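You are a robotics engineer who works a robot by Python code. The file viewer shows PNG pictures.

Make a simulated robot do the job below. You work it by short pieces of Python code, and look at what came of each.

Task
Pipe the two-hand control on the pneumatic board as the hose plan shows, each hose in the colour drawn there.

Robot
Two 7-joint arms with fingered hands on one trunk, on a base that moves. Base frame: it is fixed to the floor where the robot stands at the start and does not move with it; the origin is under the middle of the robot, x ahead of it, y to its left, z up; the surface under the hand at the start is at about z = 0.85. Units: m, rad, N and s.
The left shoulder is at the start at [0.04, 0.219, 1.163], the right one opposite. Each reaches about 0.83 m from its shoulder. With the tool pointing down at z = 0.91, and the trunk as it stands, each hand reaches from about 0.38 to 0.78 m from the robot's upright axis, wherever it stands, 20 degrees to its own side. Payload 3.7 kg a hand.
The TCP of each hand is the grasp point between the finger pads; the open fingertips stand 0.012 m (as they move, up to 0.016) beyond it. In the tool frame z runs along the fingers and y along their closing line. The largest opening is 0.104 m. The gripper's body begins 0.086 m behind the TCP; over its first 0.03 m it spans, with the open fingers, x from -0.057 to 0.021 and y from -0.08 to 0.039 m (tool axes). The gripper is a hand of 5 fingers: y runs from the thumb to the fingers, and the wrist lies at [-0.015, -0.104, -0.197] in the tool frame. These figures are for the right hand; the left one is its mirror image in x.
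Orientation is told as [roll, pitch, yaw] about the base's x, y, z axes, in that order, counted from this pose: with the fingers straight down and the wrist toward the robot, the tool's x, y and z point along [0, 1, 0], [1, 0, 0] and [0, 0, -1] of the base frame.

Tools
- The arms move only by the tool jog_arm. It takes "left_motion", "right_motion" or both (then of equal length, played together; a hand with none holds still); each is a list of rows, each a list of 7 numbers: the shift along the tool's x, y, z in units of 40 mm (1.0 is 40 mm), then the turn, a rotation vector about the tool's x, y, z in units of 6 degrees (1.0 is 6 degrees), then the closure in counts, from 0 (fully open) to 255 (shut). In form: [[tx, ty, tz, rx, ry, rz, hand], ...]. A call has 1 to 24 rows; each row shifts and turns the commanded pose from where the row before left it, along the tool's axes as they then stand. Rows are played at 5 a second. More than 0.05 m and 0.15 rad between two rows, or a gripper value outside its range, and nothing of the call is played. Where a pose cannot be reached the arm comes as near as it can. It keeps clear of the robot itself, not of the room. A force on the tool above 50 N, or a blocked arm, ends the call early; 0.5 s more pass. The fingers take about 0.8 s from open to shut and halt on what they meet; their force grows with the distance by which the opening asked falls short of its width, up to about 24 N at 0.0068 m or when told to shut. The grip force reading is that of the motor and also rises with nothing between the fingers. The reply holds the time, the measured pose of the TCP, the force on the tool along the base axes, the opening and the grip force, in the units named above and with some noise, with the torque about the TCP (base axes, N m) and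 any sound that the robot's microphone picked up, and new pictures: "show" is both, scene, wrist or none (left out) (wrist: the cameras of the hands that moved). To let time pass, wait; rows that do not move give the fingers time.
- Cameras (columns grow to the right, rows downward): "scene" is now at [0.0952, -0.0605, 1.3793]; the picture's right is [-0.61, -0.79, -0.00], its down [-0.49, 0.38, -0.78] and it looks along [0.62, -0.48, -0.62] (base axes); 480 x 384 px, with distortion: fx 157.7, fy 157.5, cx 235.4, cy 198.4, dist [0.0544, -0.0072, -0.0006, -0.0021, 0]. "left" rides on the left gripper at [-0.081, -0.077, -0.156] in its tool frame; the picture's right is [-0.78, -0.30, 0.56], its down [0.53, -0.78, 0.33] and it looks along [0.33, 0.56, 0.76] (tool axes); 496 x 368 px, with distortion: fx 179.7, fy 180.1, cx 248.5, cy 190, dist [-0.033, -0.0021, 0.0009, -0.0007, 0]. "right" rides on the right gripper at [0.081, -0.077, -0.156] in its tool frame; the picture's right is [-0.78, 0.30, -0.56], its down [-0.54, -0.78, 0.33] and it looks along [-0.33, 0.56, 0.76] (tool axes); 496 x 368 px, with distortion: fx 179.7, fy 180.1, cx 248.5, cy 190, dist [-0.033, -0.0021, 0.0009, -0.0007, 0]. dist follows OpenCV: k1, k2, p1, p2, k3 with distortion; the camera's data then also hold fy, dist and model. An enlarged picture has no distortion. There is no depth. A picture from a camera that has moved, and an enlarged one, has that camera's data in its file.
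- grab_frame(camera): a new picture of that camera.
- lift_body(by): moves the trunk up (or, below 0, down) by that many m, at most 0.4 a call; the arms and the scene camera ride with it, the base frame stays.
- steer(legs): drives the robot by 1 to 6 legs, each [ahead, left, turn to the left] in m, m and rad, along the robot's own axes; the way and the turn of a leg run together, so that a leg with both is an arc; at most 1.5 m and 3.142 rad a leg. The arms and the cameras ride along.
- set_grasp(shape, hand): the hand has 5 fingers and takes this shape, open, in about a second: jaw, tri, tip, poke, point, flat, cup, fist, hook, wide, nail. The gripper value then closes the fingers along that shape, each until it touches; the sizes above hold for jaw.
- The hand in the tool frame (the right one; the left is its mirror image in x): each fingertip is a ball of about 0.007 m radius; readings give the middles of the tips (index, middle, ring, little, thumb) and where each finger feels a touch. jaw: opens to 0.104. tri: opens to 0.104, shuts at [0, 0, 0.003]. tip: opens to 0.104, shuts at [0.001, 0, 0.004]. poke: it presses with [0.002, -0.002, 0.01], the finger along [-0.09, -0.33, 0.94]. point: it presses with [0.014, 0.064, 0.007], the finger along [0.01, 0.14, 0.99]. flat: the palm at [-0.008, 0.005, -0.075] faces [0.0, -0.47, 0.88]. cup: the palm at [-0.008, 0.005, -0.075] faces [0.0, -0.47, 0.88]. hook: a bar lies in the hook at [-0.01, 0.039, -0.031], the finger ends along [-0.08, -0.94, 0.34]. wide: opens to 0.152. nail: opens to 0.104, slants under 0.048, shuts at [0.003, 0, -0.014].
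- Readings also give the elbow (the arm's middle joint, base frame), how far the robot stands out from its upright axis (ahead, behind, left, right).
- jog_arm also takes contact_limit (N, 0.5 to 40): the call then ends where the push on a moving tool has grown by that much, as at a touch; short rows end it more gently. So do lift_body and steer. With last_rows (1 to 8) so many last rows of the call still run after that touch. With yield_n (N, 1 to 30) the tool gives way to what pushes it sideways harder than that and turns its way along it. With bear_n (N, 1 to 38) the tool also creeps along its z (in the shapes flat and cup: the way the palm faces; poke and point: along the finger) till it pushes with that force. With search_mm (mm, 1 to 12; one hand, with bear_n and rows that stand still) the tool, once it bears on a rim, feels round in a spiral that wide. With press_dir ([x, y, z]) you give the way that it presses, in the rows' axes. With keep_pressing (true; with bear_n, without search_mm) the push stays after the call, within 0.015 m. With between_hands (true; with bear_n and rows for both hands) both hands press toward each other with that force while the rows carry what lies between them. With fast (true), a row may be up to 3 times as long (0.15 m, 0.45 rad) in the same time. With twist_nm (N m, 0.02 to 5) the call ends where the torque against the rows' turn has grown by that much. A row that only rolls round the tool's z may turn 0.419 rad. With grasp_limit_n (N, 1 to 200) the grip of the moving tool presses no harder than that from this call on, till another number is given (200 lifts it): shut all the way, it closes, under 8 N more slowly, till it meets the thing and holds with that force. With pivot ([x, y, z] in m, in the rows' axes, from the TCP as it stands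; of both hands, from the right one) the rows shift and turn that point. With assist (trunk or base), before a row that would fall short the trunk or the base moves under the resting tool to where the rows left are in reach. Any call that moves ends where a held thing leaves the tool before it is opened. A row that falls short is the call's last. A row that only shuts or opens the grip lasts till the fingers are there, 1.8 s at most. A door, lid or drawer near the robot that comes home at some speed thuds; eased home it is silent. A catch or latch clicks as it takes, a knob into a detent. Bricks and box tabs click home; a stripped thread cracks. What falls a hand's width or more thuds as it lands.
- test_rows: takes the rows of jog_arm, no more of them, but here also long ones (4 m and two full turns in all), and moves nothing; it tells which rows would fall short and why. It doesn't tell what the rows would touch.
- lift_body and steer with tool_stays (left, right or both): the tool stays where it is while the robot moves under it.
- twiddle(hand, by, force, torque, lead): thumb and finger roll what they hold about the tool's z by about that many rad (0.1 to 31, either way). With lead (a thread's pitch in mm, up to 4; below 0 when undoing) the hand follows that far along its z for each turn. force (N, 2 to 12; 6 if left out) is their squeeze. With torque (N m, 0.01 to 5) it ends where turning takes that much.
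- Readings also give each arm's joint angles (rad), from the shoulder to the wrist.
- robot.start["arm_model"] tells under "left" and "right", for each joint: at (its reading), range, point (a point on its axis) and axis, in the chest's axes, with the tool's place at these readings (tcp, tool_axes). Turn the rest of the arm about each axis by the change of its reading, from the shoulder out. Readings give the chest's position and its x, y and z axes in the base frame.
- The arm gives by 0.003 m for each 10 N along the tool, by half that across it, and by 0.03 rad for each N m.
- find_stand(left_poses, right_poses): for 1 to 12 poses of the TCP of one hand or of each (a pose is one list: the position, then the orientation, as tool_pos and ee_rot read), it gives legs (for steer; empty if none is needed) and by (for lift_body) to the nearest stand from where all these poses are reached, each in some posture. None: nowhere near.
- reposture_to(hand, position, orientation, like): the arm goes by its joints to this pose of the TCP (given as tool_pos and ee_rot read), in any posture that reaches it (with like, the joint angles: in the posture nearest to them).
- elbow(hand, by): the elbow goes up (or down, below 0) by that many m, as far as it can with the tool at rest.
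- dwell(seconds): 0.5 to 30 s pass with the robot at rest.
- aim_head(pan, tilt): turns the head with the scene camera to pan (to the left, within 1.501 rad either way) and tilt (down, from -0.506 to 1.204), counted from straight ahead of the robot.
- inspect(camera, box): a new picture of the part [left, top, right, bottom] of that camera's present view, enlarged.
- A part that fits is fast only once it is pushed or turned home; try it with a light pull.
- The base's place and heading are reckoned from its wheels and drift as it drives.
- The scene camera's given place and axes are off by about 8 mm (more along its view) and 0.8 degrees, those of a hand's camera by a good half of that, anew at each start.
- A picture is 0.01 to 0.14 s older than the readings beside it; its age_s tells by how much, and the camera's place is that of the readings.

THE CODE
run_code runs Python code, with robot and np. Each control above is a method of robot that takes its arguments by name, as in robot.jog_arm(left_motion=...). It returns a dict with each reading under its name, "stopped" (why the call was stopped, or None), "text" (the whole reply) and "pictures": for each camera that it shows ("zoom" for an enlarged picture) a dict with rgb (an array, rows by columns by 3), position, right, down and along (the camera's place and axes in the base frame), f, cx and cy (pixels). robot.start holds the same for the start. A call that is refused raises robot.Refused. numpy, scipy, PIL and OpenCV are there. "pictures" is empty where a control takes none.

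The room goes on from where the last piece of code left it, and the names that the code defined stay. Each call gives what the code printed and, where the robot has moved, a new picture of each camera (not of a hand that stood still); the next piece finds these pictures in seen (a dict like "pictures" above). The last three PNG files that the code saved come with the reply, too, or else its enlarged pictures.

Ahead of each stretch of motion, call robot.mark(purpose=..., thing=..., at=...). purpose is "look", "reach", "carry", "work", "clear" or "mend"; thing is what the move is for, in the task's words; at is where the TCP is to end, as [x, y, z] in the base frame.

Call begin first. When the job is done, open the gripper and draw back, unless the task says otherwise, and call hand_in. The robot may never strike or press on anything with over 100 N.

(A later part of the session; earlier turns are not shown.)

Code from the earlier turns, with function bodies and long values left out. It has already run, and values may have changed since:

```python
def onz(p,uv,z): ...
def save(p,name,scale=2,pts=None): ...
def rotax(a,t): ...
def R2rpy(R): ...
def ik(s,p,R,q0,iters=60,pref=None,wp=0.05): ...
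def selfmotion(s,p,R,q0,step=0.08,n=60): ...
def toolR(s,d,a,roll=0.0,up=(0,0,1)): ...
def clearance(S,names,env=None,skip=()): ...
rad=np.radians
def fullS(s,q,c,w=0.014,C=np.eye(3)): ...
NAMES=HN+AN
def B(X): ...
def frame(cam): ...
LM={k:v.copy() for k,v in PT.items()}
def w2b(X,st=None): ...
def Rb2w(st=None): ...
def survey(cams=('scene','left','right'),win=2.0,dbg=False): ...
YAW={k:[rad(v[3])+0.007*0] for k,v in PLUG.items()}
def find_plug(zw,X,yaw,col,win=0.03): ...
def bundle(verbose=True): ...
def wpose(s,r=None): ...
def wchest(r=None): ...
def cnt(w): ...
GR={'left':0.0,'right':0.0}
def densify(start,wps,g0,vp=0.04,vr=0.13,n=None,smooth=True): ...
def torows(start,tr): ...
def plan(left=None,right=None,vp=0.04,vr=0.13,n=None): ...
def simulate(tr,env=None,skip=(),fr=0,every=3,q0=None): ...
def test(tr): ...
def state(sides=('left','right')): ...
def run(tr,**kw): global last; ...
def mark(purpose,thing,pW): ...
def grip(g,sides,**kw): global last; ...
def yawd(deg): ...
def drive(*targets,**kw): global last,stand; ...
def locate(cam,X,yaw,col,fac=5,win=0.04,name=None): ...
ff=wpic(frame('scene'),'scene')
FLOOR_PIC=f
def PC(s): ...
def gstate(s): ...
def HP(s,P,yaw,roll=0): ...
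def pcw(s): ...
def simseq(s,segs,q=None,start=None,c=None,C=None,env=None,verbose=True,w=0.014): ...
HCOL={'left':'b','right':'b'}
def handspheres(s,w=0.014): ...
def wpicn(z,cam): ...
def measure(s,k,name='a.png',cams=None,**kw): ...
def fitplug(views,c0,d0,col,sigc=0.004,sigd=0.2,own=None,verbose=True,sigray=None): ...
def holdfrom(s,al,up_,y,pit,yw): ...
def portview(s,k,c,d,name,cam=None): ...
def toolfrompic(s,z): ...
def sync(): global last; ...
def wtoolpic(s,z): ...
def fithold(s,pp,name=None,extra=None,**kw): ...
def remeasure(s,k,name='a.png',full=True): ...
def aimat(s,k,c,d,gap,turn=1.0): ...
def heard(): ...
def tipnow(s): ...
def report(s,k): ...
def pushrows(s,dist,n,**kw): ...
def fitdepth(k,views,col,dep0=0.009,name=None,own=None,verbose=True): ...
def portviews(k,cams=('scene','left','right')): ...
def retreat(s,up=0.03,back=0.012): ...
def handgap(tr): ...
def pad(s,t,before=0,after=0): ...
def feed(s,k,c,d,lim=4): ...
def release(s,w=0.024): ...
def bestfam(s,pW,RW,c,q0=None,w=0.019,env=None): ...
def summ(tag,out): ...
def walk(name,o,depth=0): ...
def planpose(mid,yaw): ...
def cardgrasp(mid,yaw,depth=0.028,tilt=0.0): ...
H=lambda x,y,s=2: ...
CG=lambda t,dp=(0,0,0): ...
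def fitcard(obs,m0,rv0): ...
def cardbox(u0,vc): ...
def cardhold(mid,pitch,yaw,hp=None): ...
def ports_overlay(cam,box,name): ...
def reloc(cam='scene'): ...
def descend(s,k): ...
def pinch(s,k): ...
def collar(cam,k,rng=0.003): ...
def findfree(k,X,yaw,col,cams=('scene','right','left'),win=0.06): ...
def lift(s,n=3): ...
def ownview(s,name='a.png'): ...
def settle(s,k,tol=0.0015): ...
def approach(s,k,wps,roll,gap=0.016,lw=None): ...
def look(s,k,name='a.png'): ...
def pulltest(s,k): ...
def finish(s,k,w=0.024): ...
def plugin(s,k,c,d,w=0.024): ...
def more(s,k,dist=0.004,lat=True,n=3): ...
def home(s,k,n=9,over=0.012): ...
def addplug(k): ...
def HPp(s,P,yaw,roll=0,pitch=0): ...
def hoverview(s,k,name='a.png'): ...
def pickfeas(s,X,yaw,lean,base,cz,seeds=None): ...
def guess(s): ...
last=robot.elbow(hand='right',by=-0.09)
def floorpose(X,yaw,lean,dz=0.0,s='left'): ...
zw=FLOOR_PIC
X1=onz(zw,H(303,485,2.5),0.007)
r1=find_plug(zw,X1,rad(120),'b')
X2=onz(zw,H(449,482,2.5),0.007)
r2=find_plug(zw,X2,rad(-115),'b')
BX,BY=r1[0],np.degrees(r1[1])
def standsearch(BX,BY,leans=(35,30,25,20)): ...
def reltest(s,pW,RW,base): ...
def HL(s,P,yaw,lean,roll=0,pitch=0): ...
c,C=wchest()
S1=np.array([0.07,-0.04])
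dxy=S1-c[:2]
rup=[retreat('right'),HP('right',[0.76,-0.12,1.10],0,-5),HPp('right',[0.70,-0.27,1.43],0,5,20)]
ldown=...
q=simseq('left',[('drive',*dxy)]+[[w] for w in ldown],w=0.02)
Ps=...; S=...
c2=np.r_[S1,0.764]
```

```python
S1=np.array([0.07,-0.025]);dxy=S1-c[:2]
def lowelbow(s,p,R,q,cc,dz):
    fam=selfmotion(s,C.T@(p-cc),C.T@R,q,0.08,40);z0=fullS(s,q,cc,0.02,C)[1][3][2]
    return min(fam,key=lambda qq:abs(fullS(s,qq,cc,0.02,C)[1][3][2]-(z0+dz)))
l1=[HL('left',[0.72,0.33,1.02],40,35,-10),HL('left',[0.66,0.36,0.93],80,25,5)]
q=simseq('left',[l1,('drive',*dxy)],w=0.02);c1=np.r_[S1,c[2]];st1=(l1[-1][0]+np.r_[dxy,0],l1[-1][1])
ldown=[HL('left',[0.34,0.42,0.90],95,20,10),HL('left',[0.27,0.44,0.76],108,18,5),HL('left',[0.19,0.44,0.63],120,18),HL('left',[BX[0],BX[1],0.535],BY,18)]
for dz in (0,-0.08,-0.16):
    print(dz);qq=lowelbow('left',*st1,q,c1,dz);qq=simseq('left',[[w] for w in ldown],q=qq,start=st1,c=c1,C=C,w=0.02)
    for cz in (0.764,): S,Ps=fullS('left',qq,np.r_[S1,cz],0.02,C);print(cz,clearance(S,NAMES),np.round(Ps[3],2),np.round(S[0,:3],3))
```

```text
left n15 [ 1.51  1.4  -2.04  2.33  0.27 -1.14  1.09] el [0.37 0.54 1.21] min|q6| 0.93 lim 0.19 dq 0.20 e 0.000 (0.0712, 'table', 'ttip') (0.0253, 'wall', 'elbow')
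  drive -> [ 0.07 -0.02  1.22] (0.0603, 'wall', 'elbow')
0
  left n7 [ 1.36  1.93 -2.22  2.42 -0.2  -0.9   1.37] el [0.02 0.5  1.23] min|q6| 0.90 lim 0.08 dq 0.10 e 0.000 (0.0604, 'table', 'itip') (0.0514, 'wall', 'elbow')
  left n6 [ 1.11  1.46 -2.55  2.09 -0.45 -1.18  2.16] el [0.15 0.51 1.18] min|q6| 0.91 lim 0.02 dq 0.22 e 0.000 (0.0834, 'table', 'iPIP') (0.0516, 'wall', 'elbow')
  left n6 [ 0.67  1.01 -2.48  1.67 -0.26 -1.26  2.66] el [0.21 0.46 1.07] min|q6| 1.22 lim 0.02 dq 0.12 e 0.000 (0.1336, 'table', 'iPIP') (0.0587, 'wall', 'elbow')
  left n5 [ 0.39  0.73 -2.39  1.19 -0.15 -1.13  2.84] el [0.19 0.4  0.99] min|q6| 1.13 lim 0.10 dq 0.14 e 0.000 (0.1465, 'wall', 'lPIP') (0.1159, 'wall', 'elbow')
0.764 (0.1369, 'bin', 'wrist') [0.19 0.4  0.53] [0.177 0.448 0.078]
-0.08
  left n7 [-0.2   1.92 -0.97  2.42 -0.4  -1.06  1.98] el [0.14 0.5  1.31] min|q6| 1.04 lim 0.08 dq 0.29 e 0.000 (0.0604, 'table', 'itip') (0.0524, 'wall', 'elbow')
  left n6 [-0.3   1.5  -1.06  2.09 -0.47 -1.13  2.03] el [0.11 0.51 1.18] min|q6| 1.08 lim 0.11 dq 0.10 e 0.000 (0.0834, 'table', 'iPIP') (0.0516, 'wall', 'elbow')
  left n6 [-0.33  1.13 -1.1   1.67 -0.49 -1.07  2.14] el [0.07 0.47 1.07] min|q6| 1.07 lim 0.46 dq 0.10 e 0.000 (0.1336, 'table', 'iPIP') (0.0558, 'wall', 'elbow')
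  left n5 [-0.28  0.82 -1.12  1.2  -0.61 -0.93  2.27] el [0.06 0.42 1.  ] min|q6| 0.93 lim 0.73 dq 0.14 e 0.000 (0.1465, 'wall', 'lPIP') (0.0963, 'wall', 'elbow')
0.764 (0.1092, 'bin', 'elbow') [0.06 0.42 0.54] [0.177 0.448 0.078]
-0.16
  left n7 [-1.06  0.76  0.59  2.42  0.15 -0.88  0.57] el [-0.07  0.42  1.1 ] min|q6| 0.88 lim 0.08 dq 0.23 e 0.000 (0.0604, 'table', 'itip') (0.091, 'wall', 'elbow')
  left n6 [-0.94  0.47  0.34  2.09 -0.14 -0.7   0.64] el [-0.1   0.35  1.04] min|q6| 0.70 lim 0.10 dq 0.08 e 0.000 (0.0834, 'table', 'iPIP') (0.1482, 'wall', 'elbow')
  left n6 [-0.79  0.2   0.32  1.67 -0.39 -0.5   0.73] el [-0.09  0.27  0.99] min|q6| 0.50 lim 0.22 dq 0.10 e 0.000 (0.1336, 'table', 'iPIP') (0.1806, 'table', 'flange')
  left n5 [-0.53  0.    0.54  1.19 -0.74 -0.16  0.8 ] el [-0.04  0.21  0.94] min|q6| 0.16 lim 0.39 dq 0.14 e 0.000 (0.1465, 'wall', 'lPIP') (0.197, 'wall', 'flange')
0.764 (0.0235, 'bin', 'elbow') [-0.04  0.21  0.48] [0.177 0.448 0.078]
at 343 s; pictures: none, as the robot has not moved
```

```python
def jp(s,q0,q1,cc,CC,n=16):
    worst=(9,);P=[]
    for t in np.linspace(0,1,n+1):
        S,Ps=fullS(s,q0+(q1-q0)*t,cc,0.02,CC);worst=min(worst,clearance(S,NAMES)+(round(t,2),));P.append(S[0,:3])
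    P=np.array(P);e=(P[-1]-P[0])/np.linalg.norm(P[-1]-P[0]);dev=np.linalg.norm(np.cross(P-P[0],e),axis=1).max();return worst,round(dev,2),np.round(P[n//2],2)
hang=HL('left',[BX[0],BX[1],0.535],BY,18)
qB,e=ik('left',C.T@(hang[0]-c1),C.T@hang[1],np.array([-0.2,0.7,-1.0,1.1,-0.55,-0.9,2.3]),200);famB=selfmotion('left',C.T@(hang[0]-c1),C.T@hang[1],qB,0.25,8);print(np.round(qB,2),e)
q0=np.array(last['left_joint angles'])
print('direct',jp('left',q0,qB,c1,C))
for P_,yw,ln,rl in (([0.62,0.36,1.12],20,45,-15),([0.60,0.42,1.05],45,40,0),([0.56,0.44,1.0],60,40,10)):
    A=HL('left',P_,yw,ln,rl);qA=simseq('left',[[A]],w=0.02);stA=(A[0]+np.r_[dxy,0],A[1])
    for dz in (0,-0.12):
        qq=lowelbow('left',*stA,qA,c1,dz)
        for qb in famB[::4]: print('   ',dz,np.round(qq,1),'->',np.round(qb,1),jp('left',qq,qb,c1,C))
```

```text
[-0.3   0.81 -1.07  1.19 -0.63 -0.91  2.25] 1.3225404856534044e-06
direct ((-0.0442, 'table', 'j7', np.float64(0.62)), np.float64(0.19), array([0.56, 0.4 , 0.77]))
  left n7 [ 2.12  1.79 -1.76  2.44  1.46 -1.15 -0.86] el [0.26 0.55 1.19] min|q6| 1.07 lim 0.07 dq 0.13 e 0.000 (0.1128, 'and', 'lPIP') (0.0166, 'wall', 'elbow')
    0 [ 2.1  1.8 -1.8  2.4  1.5 -1.1 -0.9] -> [-0.6  0.2  0.3  1.2 -1.  -0.3  1.3] ((-0.0336, 'table', 'j7', np.float64(0.81)), np.float64(0.32), array([0.71, 0.28, 1.07]))
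    0 [ 2.1  1.8 -1.8  2.4  1.5 -1.1 -0.9] -> [-0.6  0.5 -0.3  1.2 -0.9 -0.7  1.9] ((-0.036, 'table', 'j7', np.float64(0.75)), np.float64(0.28), array([0.64, 0.37, 0.93]))
    0 [ 2.1  1.8 -1.8  2.4  1.5 -1.1 -0.9] -> [-0.3  0.8 -1.1  1.2 -0.6 -0.9  2.3] ((-0.0162, 'table', 'cam', np.float64(0.62)), np.float64(0.23), array([0.54, 0.45, 0.86]))
    0 [ 2.1  1.8 -1.8  2.4  1.5 -1.1 -0.9] -> [ 0.1  0.8 -1.9  1.2 -0.4 -1.1  2.6] ((0.0065, 'table', 'cam', np.float64(0.56)), np.float64(0.18), array([0.46, 0.47, 0.81]))
    -0.12 [ 2.9  1.9 -2.4  2.4  1.4 -1.4 -0.9] -> [-0.6  0.2  0.3  1.2 -1.  -0.3  1.3] ((-0.0496, 'table', 'flange', np.float64(0.81)), np.float64(0.33), array([0.73, 0.29, 1.15]))
    -0.12 [ 2.9  1.9 -2.4  2.4  1.4 -1.4 -0.9] -> [-0.6  0.5 -0.3  1.2 -0.9 -0.7  1.9] ((-0.0465, 'table', 'flange', np.float64(0.75)), np.float64(0.3), array([0.65, 0.42, 1.01]))
    -0.12 [ 2.9  1.9 -2.4  2.4  1.4 -1.4 -0.9] -> [-0.3  0.8 -1.1  1.2 -0.6 -0.9  2.3] ((-0.0308, 'table', 'cam', np.float64(0.69)), np.float64(0.25), array([0.55, 0.51, 0.92]))
    -0.12 [ 2.9  1.9 -2.4  2.4  1.4 -1.4 -0.9] -> [ 0.1  0.8 -1.9  1.2 -0.4 -1.1  2.6] ((-0.0137, 'table', 'cam', np.float64(0.62)), np.float64(0.23), array([0.47, 0.54, 0.87]))
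  left n10 [ 1.98  2.08 -1.93  2.46  1.1  -0.87 -0.51] el [0.18 0.52 1.16] min|q6| 0.87 lim 0.05 dq 0.14 e 0.000 (0.1095, 'and', 'lPIP') (0.0166, 'wall', 'elbow')
    0 [ 2.   2.1 -1.9  2.5  1.1 -0.9 -0.5] -> [-0.6  0.2  0.3  1.2 -1.  -0.3  1.3] ((-0.0308, 'table', 'j7', np.float64(0.81)), np.float64(0.29), array([0.69, 0.32, 1.04]))
    0 [ 2.   2.1 -1.9  2.5  1.1 -0.9 -0.5] -> [-0.6  0.5 -0.3  1.2 -0.9 -0.7  1.9] ((-0.0233, 'table', 'cam', np.float64(0.69)), np.float64(0.25), array([0.6 , 0.42, 0.91]))
    0 [ 2.   2.1 -1.9  2.5  1.1 -0.9 -0.5] -> [-0.3  0.8 -1.1  1.2 -0.6 -0.9  2.3] ((0.0166, 'table', 'cam', np.float64(0.62)), np.float64(0.2), array([0.5 , 0.51, 0.84]))
    0 [ 2.   2.1 -1.9  2.5  1.1 -0.9 -0.5] -> [ 0.1  0.8 -1.9  1.2 -0.4 -1.1  2.6] ((0.0489, 'table', 'cam', np.float64(0.56)), np.float64(0.16), array([0.41, 0.53, 0.79]))
    -0.12 [ 2.6  2.3 -2.3  2.5  1.1 -1.3 -0.7] -> [-0.6  0.2  0.3  1.2 -1.  -0.3  1.3] ((-0.0399, 'table', 'j7', np.float64(0.81)), np.float64(0.3), array([0.7 , 0.4 , 1.15]))
    -0.12 [ 2.6  2.3 -2.3  2.5  1.1 -1.3 -0.7] -> [-0.6  0.5 -0.3  1.2 -0.9 -0.7  1.9] ((-0.0259, 'table', 'brk', np.float64(0.75)), np.float64(0.26), array([0.61, 0.52, 1.02]))
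    -0.12 [ 2.6  2.3 -2.3  2.5  1.1 -1.3 -0.7] -> [-0.3  0.8 -1.1  1.2 -0.6 -0.9  2.3] ((-0.0057, 'table', 'cam', np.float64(0.69)), np.float64(0.24), array([0.49, 0.6 , 0.94]))
    -0.12 [ 2.6  2.3 -2.3  2.5  1.1 -1.3 -0.7] -> [ 0.1  0.8 -1.9  1.2 -0.4 -1.1  2.6] ((0.0114, 'wall', 'lPIP', np.float64(0.56)), np.float64(0.22), array([0.4 , 0.61, 0.87]))
  left n13 [ 1.98  2.38 -2.19  2.49  0.65 -0.67 -0.24] el [0.11 0.46 1.12] min|q6| 0.67 lim 0.02 dq 0.13 e 0.017 (0.1088, 'and', 'lPIP') (0.0166, 'wall', 'elbow')
    0 [ 2.   2.4 -2.2  2.5  0.6 -0.7 -0.2] -> [-0.6  0.2  0.3  1.2 -1.  -0.3  1.3] ((-0.034, 'table', 'j7', np.float64(0.81)), np.float64(0.3), array([0.67, 0.36, 1.03]))
    0 [ 2.   2.4 -2.2  2.5  0.6 -0.7 -0.2] -> [-0.6  0.5 -0.3  1.2 -0.9 -0.7  1.9] ((-0.0017, 'table', 'j7', np.float64(0.69)), np.float64(0.24), array([0.57, 0.47, 0.91]))
    0 [ 2.   2.4 -2.2  2.5  0.6 -0.7 -0.2] -> [-0.3  0.8 -1.1  1.2 -0.6 -0.9  2.3] ((0.0486, 'wall', 'lDIP', np.float64(0.44)), np.float64(0.19), array([0.45, 0.56, 0.85]))
    0 [ 2.   2.4 -2.2  2.5  0.6 -0.7 -0.2] -> [ 0.1  0.8 -1.9  1.2 -0.4 -1.1  2.6] ((0.0301, 'wall', 'lPIP', np.float64(0.56)), np.float64(0.16), array([0.35, 0.58, 0.8 ]))
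    -0.12 [ 2.   2.4 -2.2  2.5  0.6 -0.7 -0.2] -> [-0.6  0.2  0.3  1.2 -1.  -0.3  1.3] ((-0.034, 'table', 'j7', np.float64(0.81)), np.float64(0.3), array([0.67, 0.36, 1.03]))
    -0.12 [ 2.   2.4 -2.2  2.5  0.6 -0.7 -0.2] -> [-0.6  0.5 -0.3  1.2 -0.9 -0.7  1.9] ((-0.0017, 'table', 'j7', np.float64(0.69)), np.float64(0.24), array([0.57, 0.47, 0.91]))
    -0.12 [ 2.   2.4 -2.2  2.5  0.6 -0.7 -0.2] -> [-0.3  0.8 -1.1  1.2 -0.6 -0.9  2.3] ((0.0486, 'wall', 'lDIP', np.float64(0.44)), np.float64(0.19), array([0.45, 0.56, 0.85]))
    -0.12 [ 2.   2.4 -2.2  2.5  0.6 -0.7 -0.2] -> [ 0.1  0.8 -1.9  1.2 -0.4 -1.1  2.6] ((0.0301, 'wall', 'lPIP', np.float64(0.56)), np.float64(0.16), array([0.35, 0.58, 0.8 ]))
at 343 s; pictures: none, as the robot has not moved
```

```python
mark('clear','blue hose at AIR SUPPLY P2',rup[-1][0])
rup=[retreat('right',0.035,0.008),HP('right',[0.77,-0.11,1.10],0,-5),HPp('right',[0.72,-0.27,1.43],0,5,20)]
tr=plan(right=rup,vp=0.045);simulate(tr,every=0);run(tr);fitdepth('P2',portviews('P2'),'b',name='b.png')
mark('mend','fetch the blue hose from the floor',floorpose(BX,BY,18)[0])
drive((S1[0],S1[1],0.0));survey(('scene',),win=2.5);bundle(False);state()
last=robot.aim_head(pan=1.45,tilt=1.15);save(frame('scene'),'a.png',2)
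```

```text
right worst (0.008, 'plP2', 'ttip', 0)
depth on axis mm 15.0
legs [[-0.188 -0.036  0.01 ]]
at [ 0.0657 -0.0263  1.2214] 0.00328721578751893 None
scene 14 ['aA', 'aX', 'aY', 'm4', 'm14', 'R2', 'L2', 'cA', 'm2', 'm1', 'tI', 'tO', 'P3', 'cB']
left p [0.5987 0.3103 1.1427] d [ 0.9974 -0.0721  0.0005] F [-0.1  0.8  0.9] w 0.0246 gf 0.0 
   q [ 2.04  1.22 -1.8   1.83  1.69 -1.08 -1.48] el [0.222 0.487 1.274] (0.0785, 'wall', 'elbow')
right p [ 0.5432 -0.2978  1.4275] d [0.9389 0.0054 0.3442] F [-0.3 -0.1  0.2] w 0.022 gf 0.1 
   q [ 2.49  1.21 -1.68  1.7   2.18 -0.98 -1.33] el [ 0.188 -0.532  1.327] (0.4379, 'table', 'upper')
t 348.8 chest [ 0.0677 -0.0263  1.2214] stopped None {}
at 351 s; pictures: scene, right, left, b.png, a.png
```

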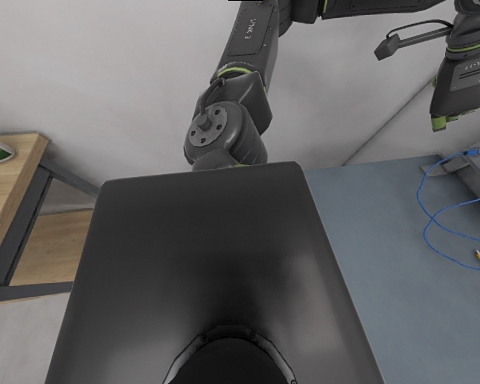

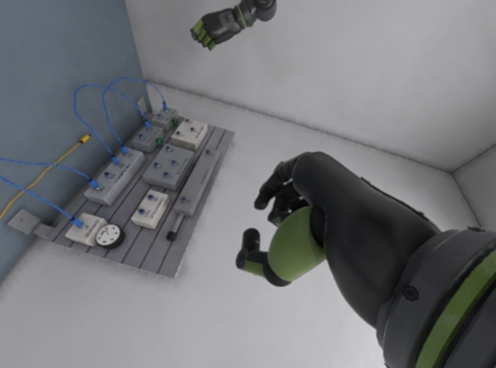

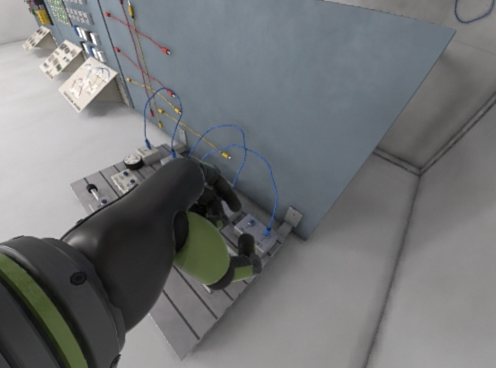

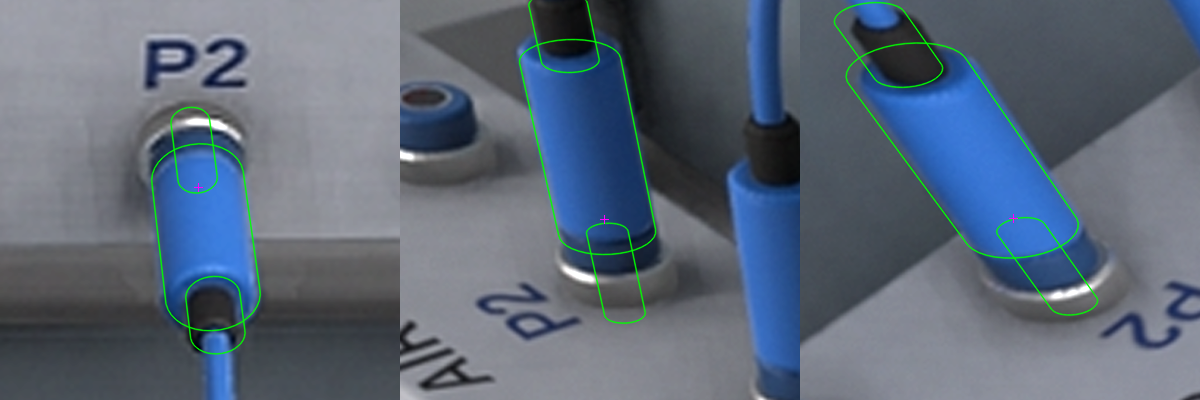

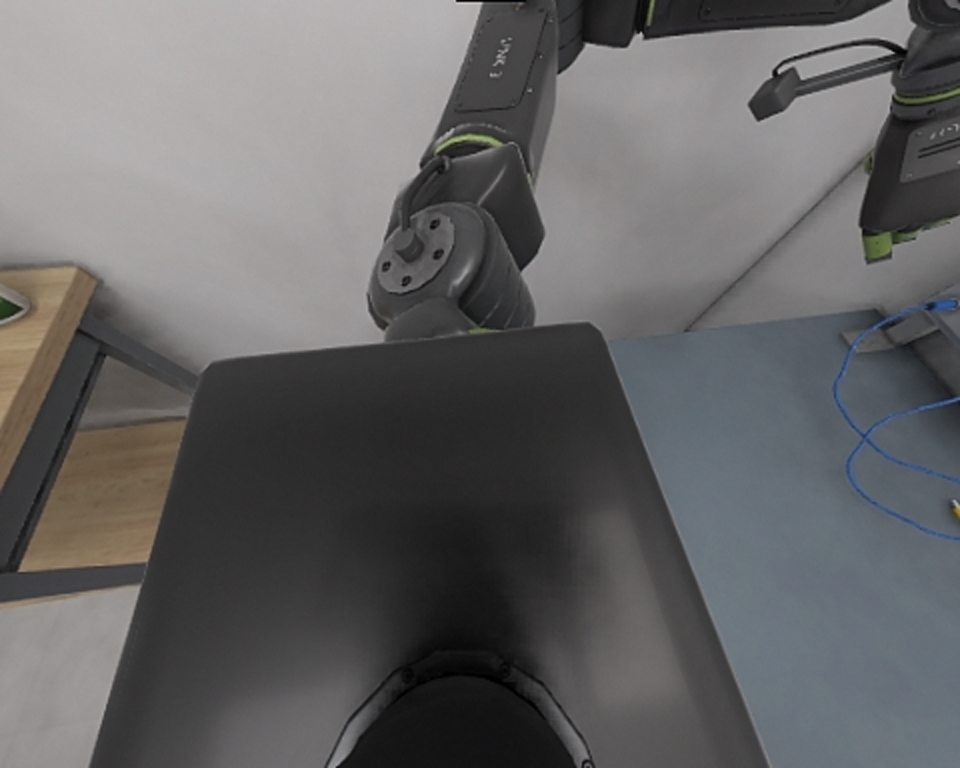

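```python
ldown=[HL('left',[0.56,0.42,1.02],35,35,-10),HL('left',[0.47,0.49,0.88],65,22,0),HL('left',[0.36,0.50,0.74],85,18,0),HL('left',[0.24,0.46,0.62],108,18),HL('left',[BX[0],BX[1],0.545],BY,18)]
q=simseq('left',[[w] for w in ldown],w=0.02)
tr=plan(left=ldown,vp=0.045,vr=0.12);print(len(tr['left']));simulate(tr,every=0)
rows=torows(wpose('left'),tr['left'][1::2]+[tr['left'][-1]]);print(robot.test_rows(left_motion=rows)['text'])
```

```text
left n9 [ 1.85  1.46 -1.95  1.81  1.43 -0.75 -0.8 ] el [0.16 0.51 1.23] min|q6| 0.75 lim 0.61 dq 0.09 e 0.000 (0.163, 'table', 'itip') (0.0573, 'wall', 'elbow')
  left n7 [ 1.65  1.65 -2.19  1.79  1.01 -0.34 -0.03] el [0.1  0.51 1.21] min|q6| 0.34 lim 0.37 dq 0.15 e 0.000 (0.0986, 'table', 'iPIP') (0.0531, 'wall', 'elbow')
  left n7 [ 1.34  1.46 -2.55  1.71 -0.61 -0.52  2.02] el [0.15 0.51 1.19] min|q6| 0.29 lim 0.02 dq 0.50 e 0.000 (0.0833, 'table', 'iMCP') (0.0533, 'wall', 'elbow')
  left n7 [ 0.73  1.03 -2.48  1.54 -0.41 -1.09  2.56] el [0.21 0.46 1.08] min|q6| 0.58 lim 0.02 dq 0.13 e 0.000 (0.096, 'wall', 'lPIP') (0.0587, 'wall', 'elbow')
  left n5 [ 0.4   0.78 -2.35  1.26 -0.18 -1.14  2.8 ] el [0.19 0.41 1.  ] min|q6| 1.11 lim 0.10 dq 0.09 e 0.000 (0.13, 'wall', 'lPIP') (0.1121, 'wall', 'elbow')
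25
left worst (0.0531, 'wall', 'elbow', 11)
every row is in reach
left fingertips at the last pose, as now bent (base frame): [[0.262, 0.378, 0.545], [0.24, 0.37, 0.58], [0.233, 0.381, 0.594], [0.229, 0.389, 0.603], [0.225, 0.364, 0.546]]
at 351 s; pictures: scene
```

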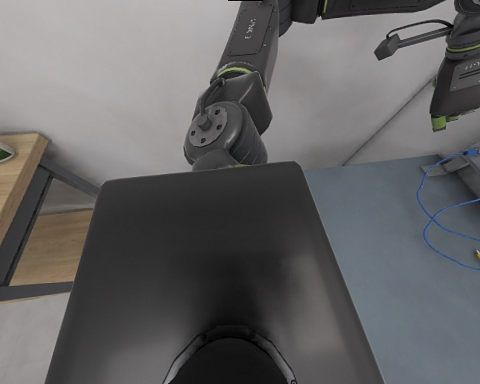

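```python
last=robot.aim_head(pan=0.45,tilt=0.8)
run(tr,grasp_limit_n=10);state();sync();print(np.round(pcw('left'),3))
save(frame('left'),'a.png',2)
r_=locate('left',BX,rad(BY),'b',fac=6,win=0.06,name='b.png')
c,C=wchest()
for s in ('left','right'):
    for cz in (1.0,0.764): S,Ps=fullS(s,np.array(last[s+'_joint angles']),np.r_[c[:2],cz],0.02,C);print(s,cz,clearance(S,NAMES),np.round(Ps[3],2),np.round(S[0,:3],3))
```

```text
left p [0.1571 0.4408 0.5325] d [-0.4974  0.7375 -0.4568] F [0. 0. 0.] w 0.0245 gf 0.1 
   q [ 0.23  0.86 -2.02  1.25 -0.32 -1.1   2.64] el [0.151 0.421 1.003] (0.1439, 'wall', 'elbow')
right p [ 0.5434 -0.2972  1.4285] d [0.9392 0.0074 0.3433] F [-0.6  0.   0.2] w 0.022 gf 0.0 
   q [ 2.49  1.2  -1.68  1.7   2.18 -0.98 -1.33] el [ 0.189 -0.533  1.327] (0.4374, 'table', 'upper')
t 359.8 chest [ 0.0688 -0.0273  1.2215] stopped None {}
[0.16  0.434 0.544]
left [0.1579 0.4369 0.007 ] 124.5 rms 0.13 size -0.08
left 1.0 (0.1438, 'bin', 'wrist') [0.15 0.42 0.78] [0.177 0.447 0.323]
left 0.764 (0.1362, 'bin', 'wrist') [0.15 0.42 0.55] [0.177 0.447 0.087]
right 1.0 (0.2828, 'table', 'elbow') [ 0.19 -0.53  1.11] [ 0.531 -0.276  1.214]
right 0.764 (0.1063, 'table', 'cam') [ 0.19 -0.53  0.87] [ 0.531 -0.276  0.978]
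at 360 s; pictures: scene, left, a.png, b.png
```

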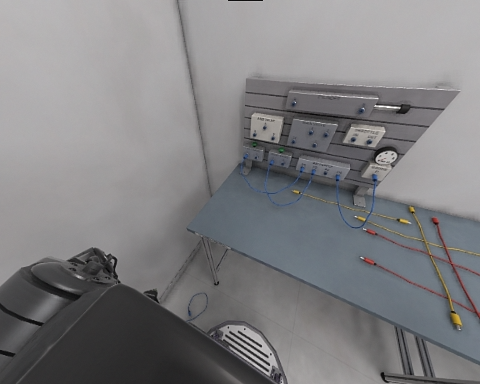

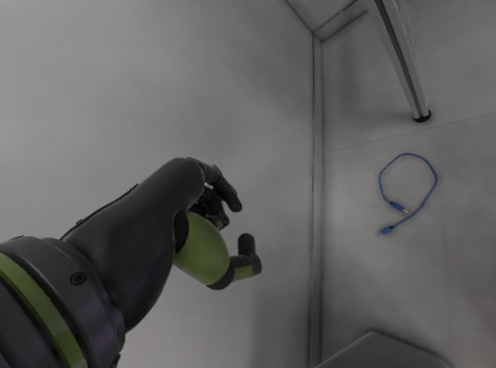

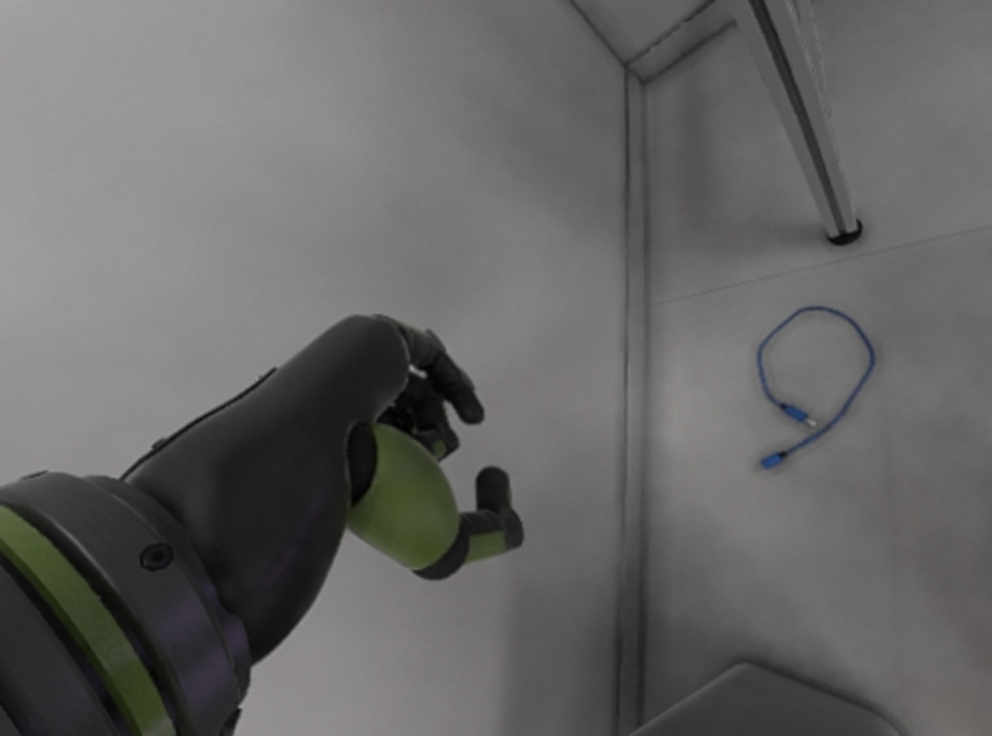

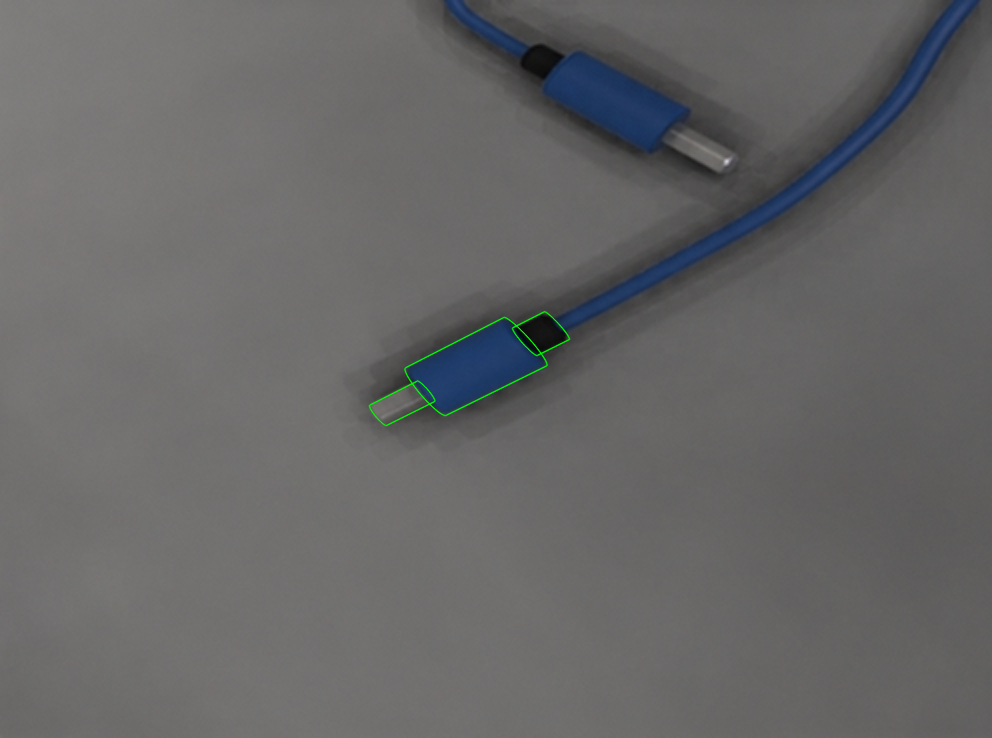

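```python
BX,BY=r_[0],np.degrees(r_[1])
last=robot.lift_body(by=-0.4);print(last['stopped'],[l for l in last['text'].split('\n') if 'trunk' in l or 'stands' in l])
if not last['stopped']:
    last=robot.lift_body(by=-0.06);print(last['stopped'],[l for l in last['text'].split('\n') if 'trunk' in l or 'stands' in l])
state();sync();print(np.round(pcw('left'),3))
r_=locate('left',BX,rad(BY),'b',fac=5,win=0.04,name='b.png')
```

```text
None ['trunk travel left (down, up): [-0.059, 0.413]', 'stands out: [0.473, 0.471, 0.519, 0.573]']
None ['trunk travel left (down, up): [0.0, 0.471]', 'stands out: [0.473, 0.48, 0.519, 0.573]']
left p [0.157  0.4413 0.0752] d [-0.4947  0.7377 -0.4595] F [-0.6 -0.2  0.3] w 0.0245 gf 0.1 
   q [ 0.24  0.85 -2.04  1.25 -0.31 -1.1   2.65] el [0.151 0.421 0.545] (0.1351, 'bin', 'wrist')
right p [ 0.5421 -0.2958  0.9723] d [0.9388 0.0114 0.3442] F [-1.   0.2 -0.4] w 0.022 gf 0.0 
   q [ 2.49  1.2  -1.68  1.7   2.18 -0.98 -1.33] el [ 0.187 -0.532  0.869] (0.1078, 'table', 'cam')
t 366.5 chest [ 0.0661 -0.0266  0.7627] stopped None {}
[0.159 0.435 0.088]
left [0.1557 0.4385 0.007 ] 124.1 rms 0.41 size -0.27
at 366 s; pictures: scene, right, left, b.png
```

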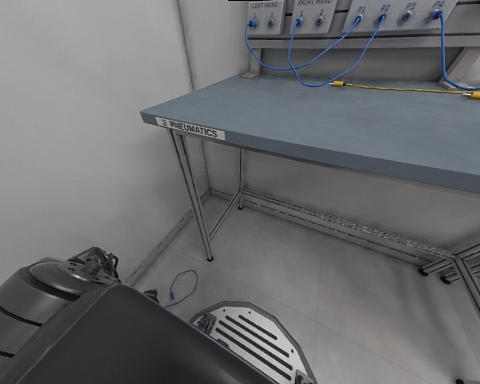

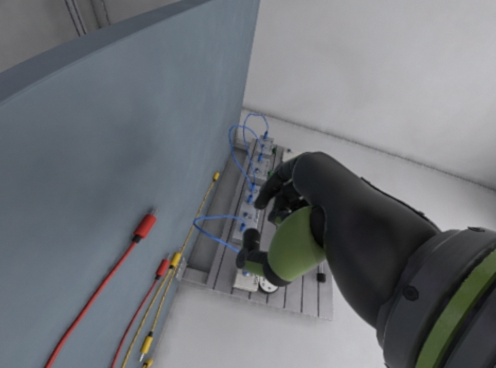

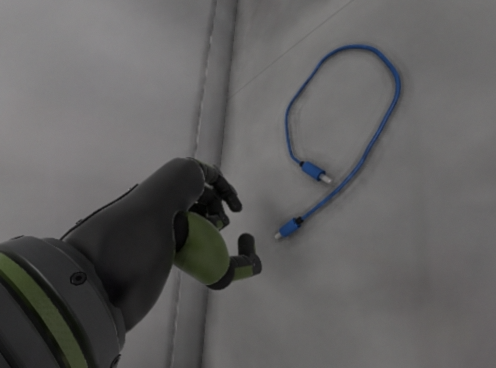

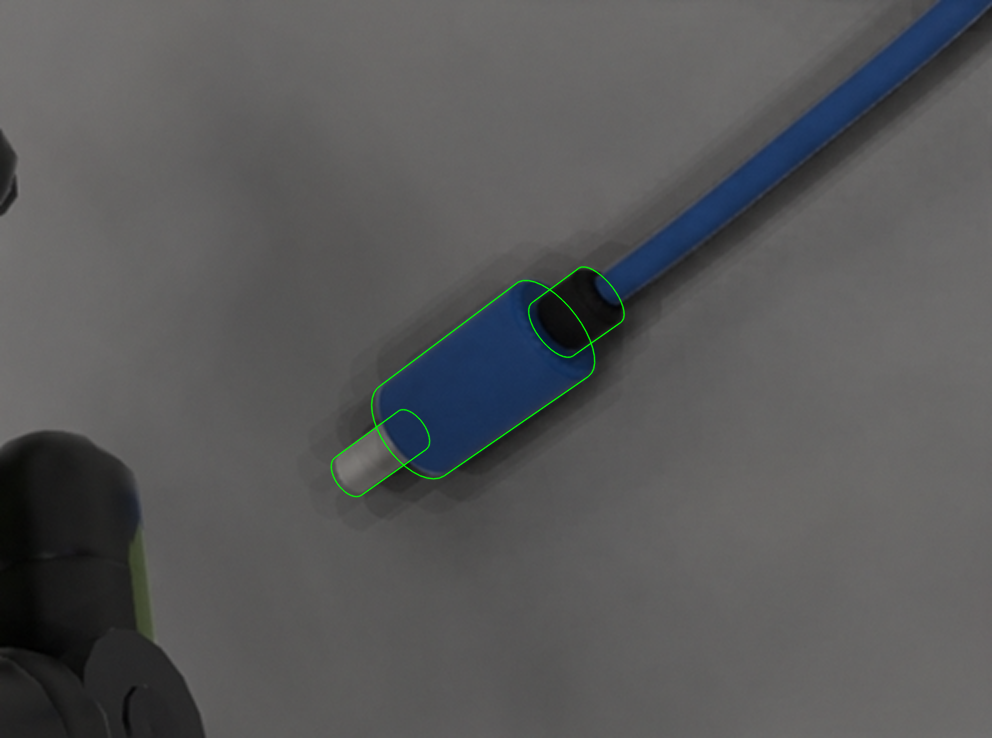

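```python
BX=np.array([0.1568,0.4378,0.007]);BY=124.2
tr=plan(left=[floorpose(BX,BY,18,0.04),floorpose(BX,BY,18,0.009)],vp=0.025);test(tr)
print(robot.test_rows(left_motion=torows(wpose('left'),[floorpose(BX,BY,18,0.009)+(GR['left'],),floorpose(BX,BY,18,-0.004)+(GR['left'],)]))['text'][:200])
run(tr);state(('left',));sync();print(np.round(pcw('left'),4))
LM['Bf']=BX;YAW['Bf']=[rad(BY)];hoverview('left','Bf')
```

```text
every row is in reach
left fingertips at the last pose, as now bent (base frame): [[0.261, 0.379, 0.014], [0.239, 0.371, 0.049], [0.232, 0.382, 0.063], [0.228, 0.39, 0.072], [0.224, 0.365, 0.015]]
every row is in reach
left fingertips at the last pose, as now bent (base frame): [[0.261, 0.379, 0.001], [0.239, 0.371, 0.036], [0.232, 0.382, 0.05], [0.228, 0.39, 0.059], [0.224, 0.365, 0.002]]
left p [0.1547 0.4408 0.0018] d [-0.5035  0.7339 -0.4559] F [ 0.1 -0.2 -0.1] w 0.0245 gf 0.1 
   q [ 0.11  0.56 -1.98  0.68 -0.32 -0.85  2.75] el [0.129 0.348 0.486] (0.1356, 'bin', 'wrist')
t 368.0 chest [ 0.0661 -0.0269  0.7627] stopped None {}
[0.1562 0.4342 0.0148]
at 368 s; pictures: scene, left, a.png
```

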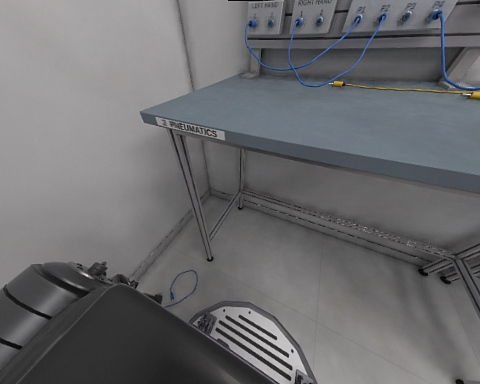

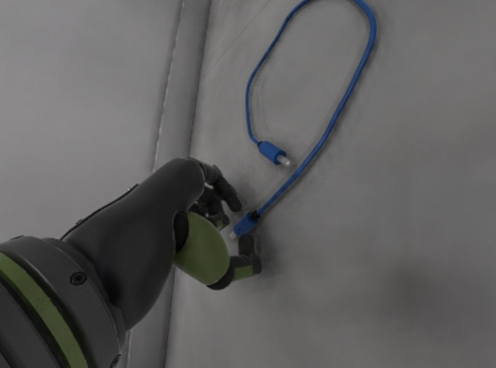

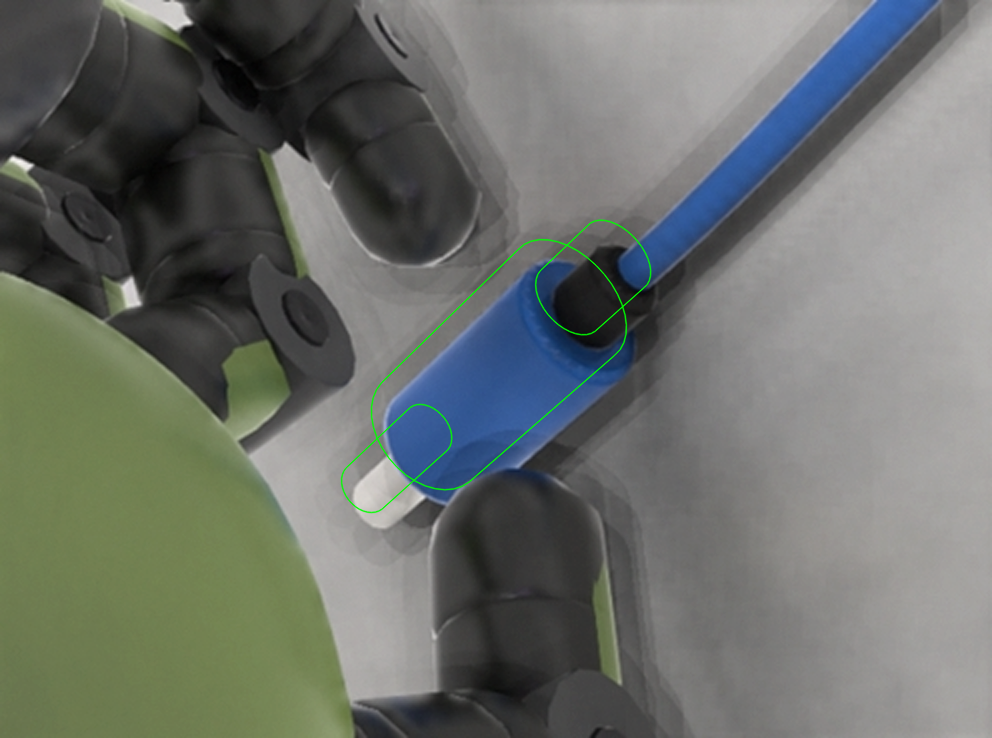

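```python
s='left';p,R=wpose(s);p=p+0.001*yawd(BY)
run({s:[(p-[0,0,0.012*(i+1)/4],R,GR[s]) for i in range(4)]},contact_limit=3);print(pcw(s),last[s+'_contact_force'])
grip(255,[s],grasp_limit_n=10,bear_n=3,press_dir=[-float(np.sin(rad(18))),0.0,float(np.cos(rad(18)))]);gstate(s);HCOL[s]='b'
lift(s,4);ownview(s)
```

```text
STOPPED stopped in row 4 (left hand): the force on the tool changed by as much as was asked; the commanded pose now lies on the row's line, as far along as the tool got
[0.1577 0.4386 0.008 ] [-0.4, 1.6, 1.2]
370.6 left gf 8.8 w 0.0102 tips [-0.0038, 0.0081, -0.0135] [-0.0023, -0.019, -0.015] touch [[-0.0058, 0.0026, -0.0078], None, None, None, [-0.003, -0.0121, -0.0125]]
372.1 left gf 5.5 w 0.0095 tips [-0.0044, 0.0076, -0.0139] [-0.0032, -0.0161, -0.0159] touch [[-0.0041, 0.0037, -0.0136], None, None, None, [-0.003, -0.0117, -0.0143]]
at 372 s; pictures: scene, left, a.png
```

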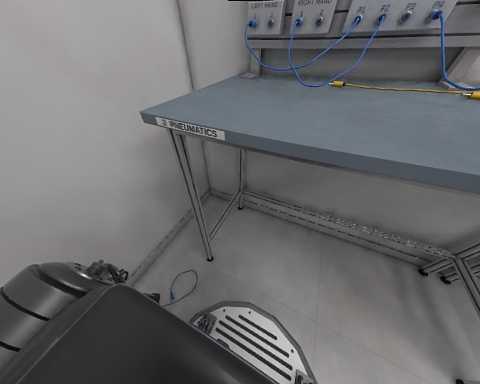

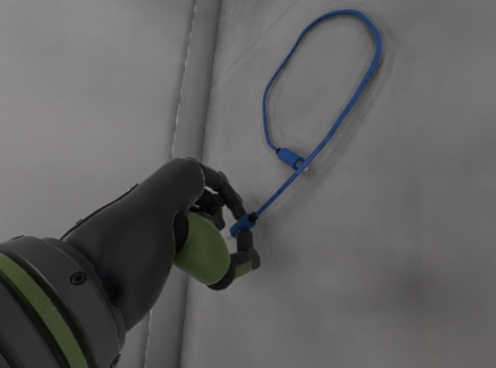

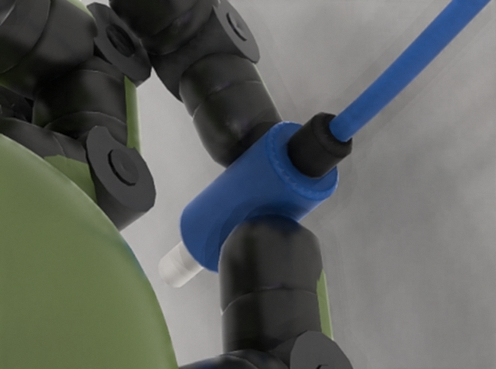

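```python
mark('mend','blue hose from the floor back to the table',np.array([0.58,0.28,0.86]))
last=robot.lift_body(by=0.4);print(last['stopped'])
if not last['stopped']: last=robot.lift_body(by=0.06)
gstate('left');state();ownview('left')
lup=[HL('left',[0.25,0.48,0.62],108,18),HL('left',[0.37,0.51,0.75],85,18),HL('left',[0.48,0.51,0.90],62,24),HL('left',[0.57,0.50,1.08],35,40,-8),HL('left',[0.60,0.49,1.37],10,66,0)]
q=simseq('left',[[w] for w in lup])
```

```text
None
378.9 left gf 5.2 w 0.0078 tips [-0.0043, 0.0086, -0.0135] [-0.0006, -0.0163, -0.0153] touch [[-0.0037, 0.0029, -0.0116], None, None, None, [-0.0014, -0.0101, -0.0131]]
left p [0.1547 0.4417 0.4869] d [-0.5032  0.7358 -0.4532] F [-0.  -0.7  0.4] w 0.0078 gf 5.2 
   q [ 0.15  0.69 -1.98  0.92 -0.32 -0.96  2.7 ] el [0.139 0.381 0.967] (0.1836, 'wall', 'elbow')
right p [ 0.5446 -0.2979  1.4286] d [0.9399 0.0076 0.3414] F [ 0.3 -0.2  0.2] w 0.022 gf 0.0 
   q [ 2.49  1.21 -1.68  1.7   2.18 -0.98 -1.33] el [ 0.188 -0.533  1.327] (0.438, 'table', 'upper')
t 378.9 chest [ 0.068  -0.027   1.2219] stopped None {'left_touch': [[-0.0037, 0.0029, -0.0116], None, None, None, [-0.0014, -0.0101, -0.0131]]}
  left n6 [ 0.48  1.14 -2.06  1.48 -0.49 -0.94  2.39] el [0.17 0.48 1.09] min|q6| 0.94 lim 0.34 dq 0.13 e 0.000 (0.1071, 'wall', 'lPIP') (0.09, 'wall', 'elbow')
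  left n7 [ 0.89  1.51 -2.    1.68 -0.52 -0.43  1.86] el [0.13 0.51 1.19] min|q6| 0.43 lim 0.50 dq 0.11 e 0.000 (0.0831, 'wall', 'lDIP') (0.0553, 'wall', 'elbow')
  left n7 [ 0.92  1.64 -1.45  1.72  1.27 -0.3  -0.31] el [0.11 0.51 1.22] min|q6| 0.23 lim 0.58 dq 0.52 e 0.000 (0.0836, 'wall', 'lDIP') (0.0528, 'wall', 'elbow')
  left n8 [ 1.2   1.51 -1.11  1.6   1.64 -0.86 -1.19] el [0.15 0.51 1.22] min|q6| 0.33 lim 0.78 dq 0.15 e 0.000 (0.0924, 'wall', 'lDIP') (0.0528, 'wall', 'elbow')
  left n10 [ 1.71  1.21 -0.78  1.1   1.86 -1.36 -1.84] el [0.23 0.49 1.25] min|q6| 0.88 lim 0.64 dq 0.09 e 0.000 (0.091, 'wall', 'tMP') (0.0165, 'wall', 'wrist')
at 379 s; pictures: scene, right, left, a.png
```

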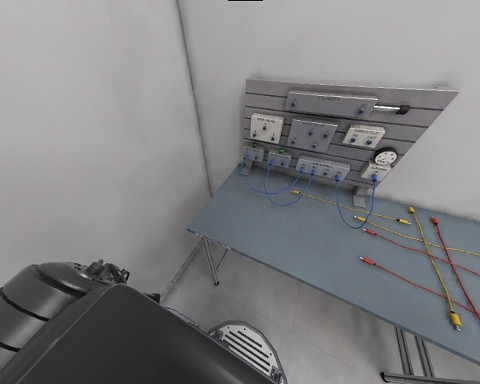

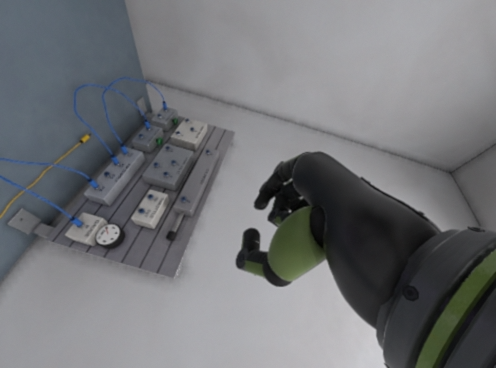

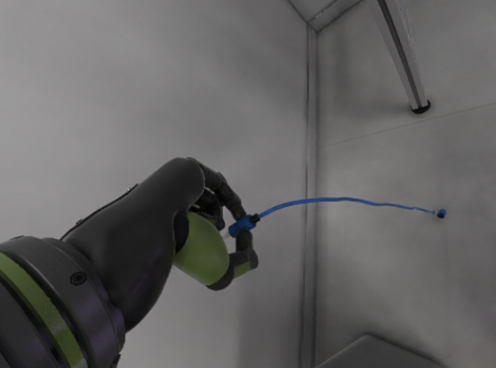

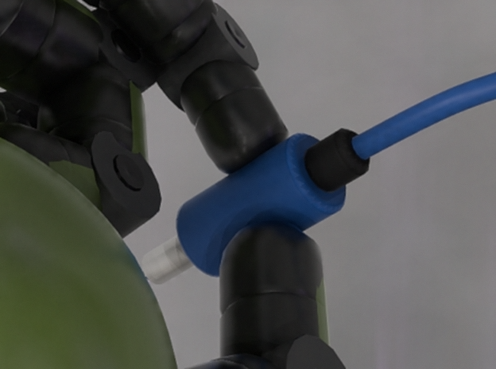

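```python
lup=[HL('left',[0.25,0.48,0.62],108,20),HL('left',[0.37,0.51,0.75],85,24),HL('left',[0.48,0.51,0.90],62,32,-4),HL('left',[0.57,0.50,1.08],42,45,-8),HL('left',[0.60,0.485,1.33],30,62,-10),HL('left',[0.61,0.40,1.385],22,66,-10),HL('left',[0.61,0.22,1.385],12,66,-10)]
lland=[HL('left',[0.60,-0.20,1.375],0,66,-10),HL('left',[0.60,-0.215,1.30],5,62,-10)]
llay=[HL('left',[0.59,0.04,1.22],35,55,-6),HL('left',[0.57,0.24,1.03],72,50,0),HL('left',[0.555,0.295,0.90],88,50)]
q=simseq('left',[lup,lland,llay,[HL('left',[0.555,0.295,0.857],88,50)]])
rwait=[HP('right',[0.55,-0.44,1.03],-65,0)];simseq('right',[rwait,[HP('right',[0.55,-0.2,0.90],-90)]])
tr=plan(left=lup,right=rwait,vp=0.032,vr=0.1);print(len(tr['left']));handgap(tr)
print(robot.test_rows(left_motion=torows(wpose('left'),tr['left'][1::2]))['text'][:300])
```

```text
left n34 [ 1.87  0.93 -1.03  1.71  1.42 -1.27 -1.03] el [0.3  0.44 1.29] min|q6| 0.38 lim 0.35 dq 0.41 e 0.000 (0.0876, 'table', 'iMCP') (0.0528, 'wall', 'elbow')
  left n15 [ 1.92 -0.13 -1.33  1.28  0.98 -1.19 -0.42] el [0.4  0.13 1.33] min|q6| 1.17 lim 0.27 dq 0.11 e 0.000 (0.2843, 'fitcB', 'ttip') (0.1333, 'wall', 'elbow')
  left n20 [ 1.19  0.82 -1.74  1.89  0.22 -1.68  0.93] el [0.32 0.41 1.13] min|q6| 1.22 lim 0.31 dq 0.11 e 0.000 (0.0424, 'table', 'itip') (0.0638, 'table', 'cam')
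  left n3 [ 1.12  0.78 -1.77  1.79  0.16 -1.62  0.99] el [0.32 0.4  1.11] min|q6| 1.62 lim 0.35 dq 0.04 e 0.000 (-0.0006, 'table', 'itip') (0.0208, 'table', 'cam')
  right n13 [ 2.02  1.37 -2.25  2.13  0.5  -1.    0.46] el [ 0.18 -0.55  1.25] min|q6| 0.87 lim 0.28 dq 0.17 e 0.000 (0.1723, 'table', 'itip') (0.2093, 'table', 'cam')
  right n9 [ 1.47  0.35 -2.06  1.77  0.64 -1.77  1.34] el [ 0.41 -0.34  1.18] min|q6| 1.06 lim 0.24 dq 0.17 e 0.000 (0.0423, 'table', 'itip') (0.0784, 'table', 'cam')
42
arm gap (0.425, 'upper', 'upper', 0)
every row is in reach
left fingertips at the last pose, as now bent (base frame): [[0.622, 0.042, 1.383], [0.586, 0.049, 1.414], [0.586, 0.048, 1.432], [0.587, 0.047, 1.445], [0.622, 0.064, 1.391]]
at 381 s; pictures: scene
```

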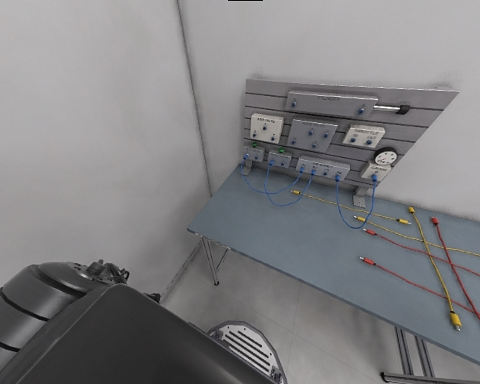

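```python
lup=lup[:4]+[HL('left',[0.60,0.49,1.36],30,63,-10),HL('left',[0.61,0.42,1.405],22,68,-10),HL('left',[0.605,0.1,1.40],8,68,-10),HL('left',[0.60,-0.19,1.39],0,68,-10)]
rwait=[HP('right',[0.55,-0.46,1.03],-65,0)+(cnt(0.024),)]
nl=densify(wpose('left'),lup,255.,0.032,0.1);tl=densify(wpose('left'),lup,255.,n=nl);trr=densify(wpose('right'),rwait,GR['right'],n=16)
tr={'left':tl,'right':pad('right',trr,before=nl-16-10,after=10)};handgap(tr)
run(tr);gstate('left');last=robot.aim_head(pan=0.0,tilt=0.7);save(frame('scene'),'a.png',2);ownview('left','b.png')
```

```text
arm gap (0.254, 'iPIP', 'wrist', 55)
397.6 left gf 5.0 w 0.006 tips [-0.0041, 0.008, -0.0135] [-0.0029, -0.0152, -0.0142] touch [[-0.0026, 0.0027, -0.0101], None, None, None, [-0.0007, -0.0088, -0.0096]]
at 400 s; pictures: scene, right, left, a.png, b.png
```

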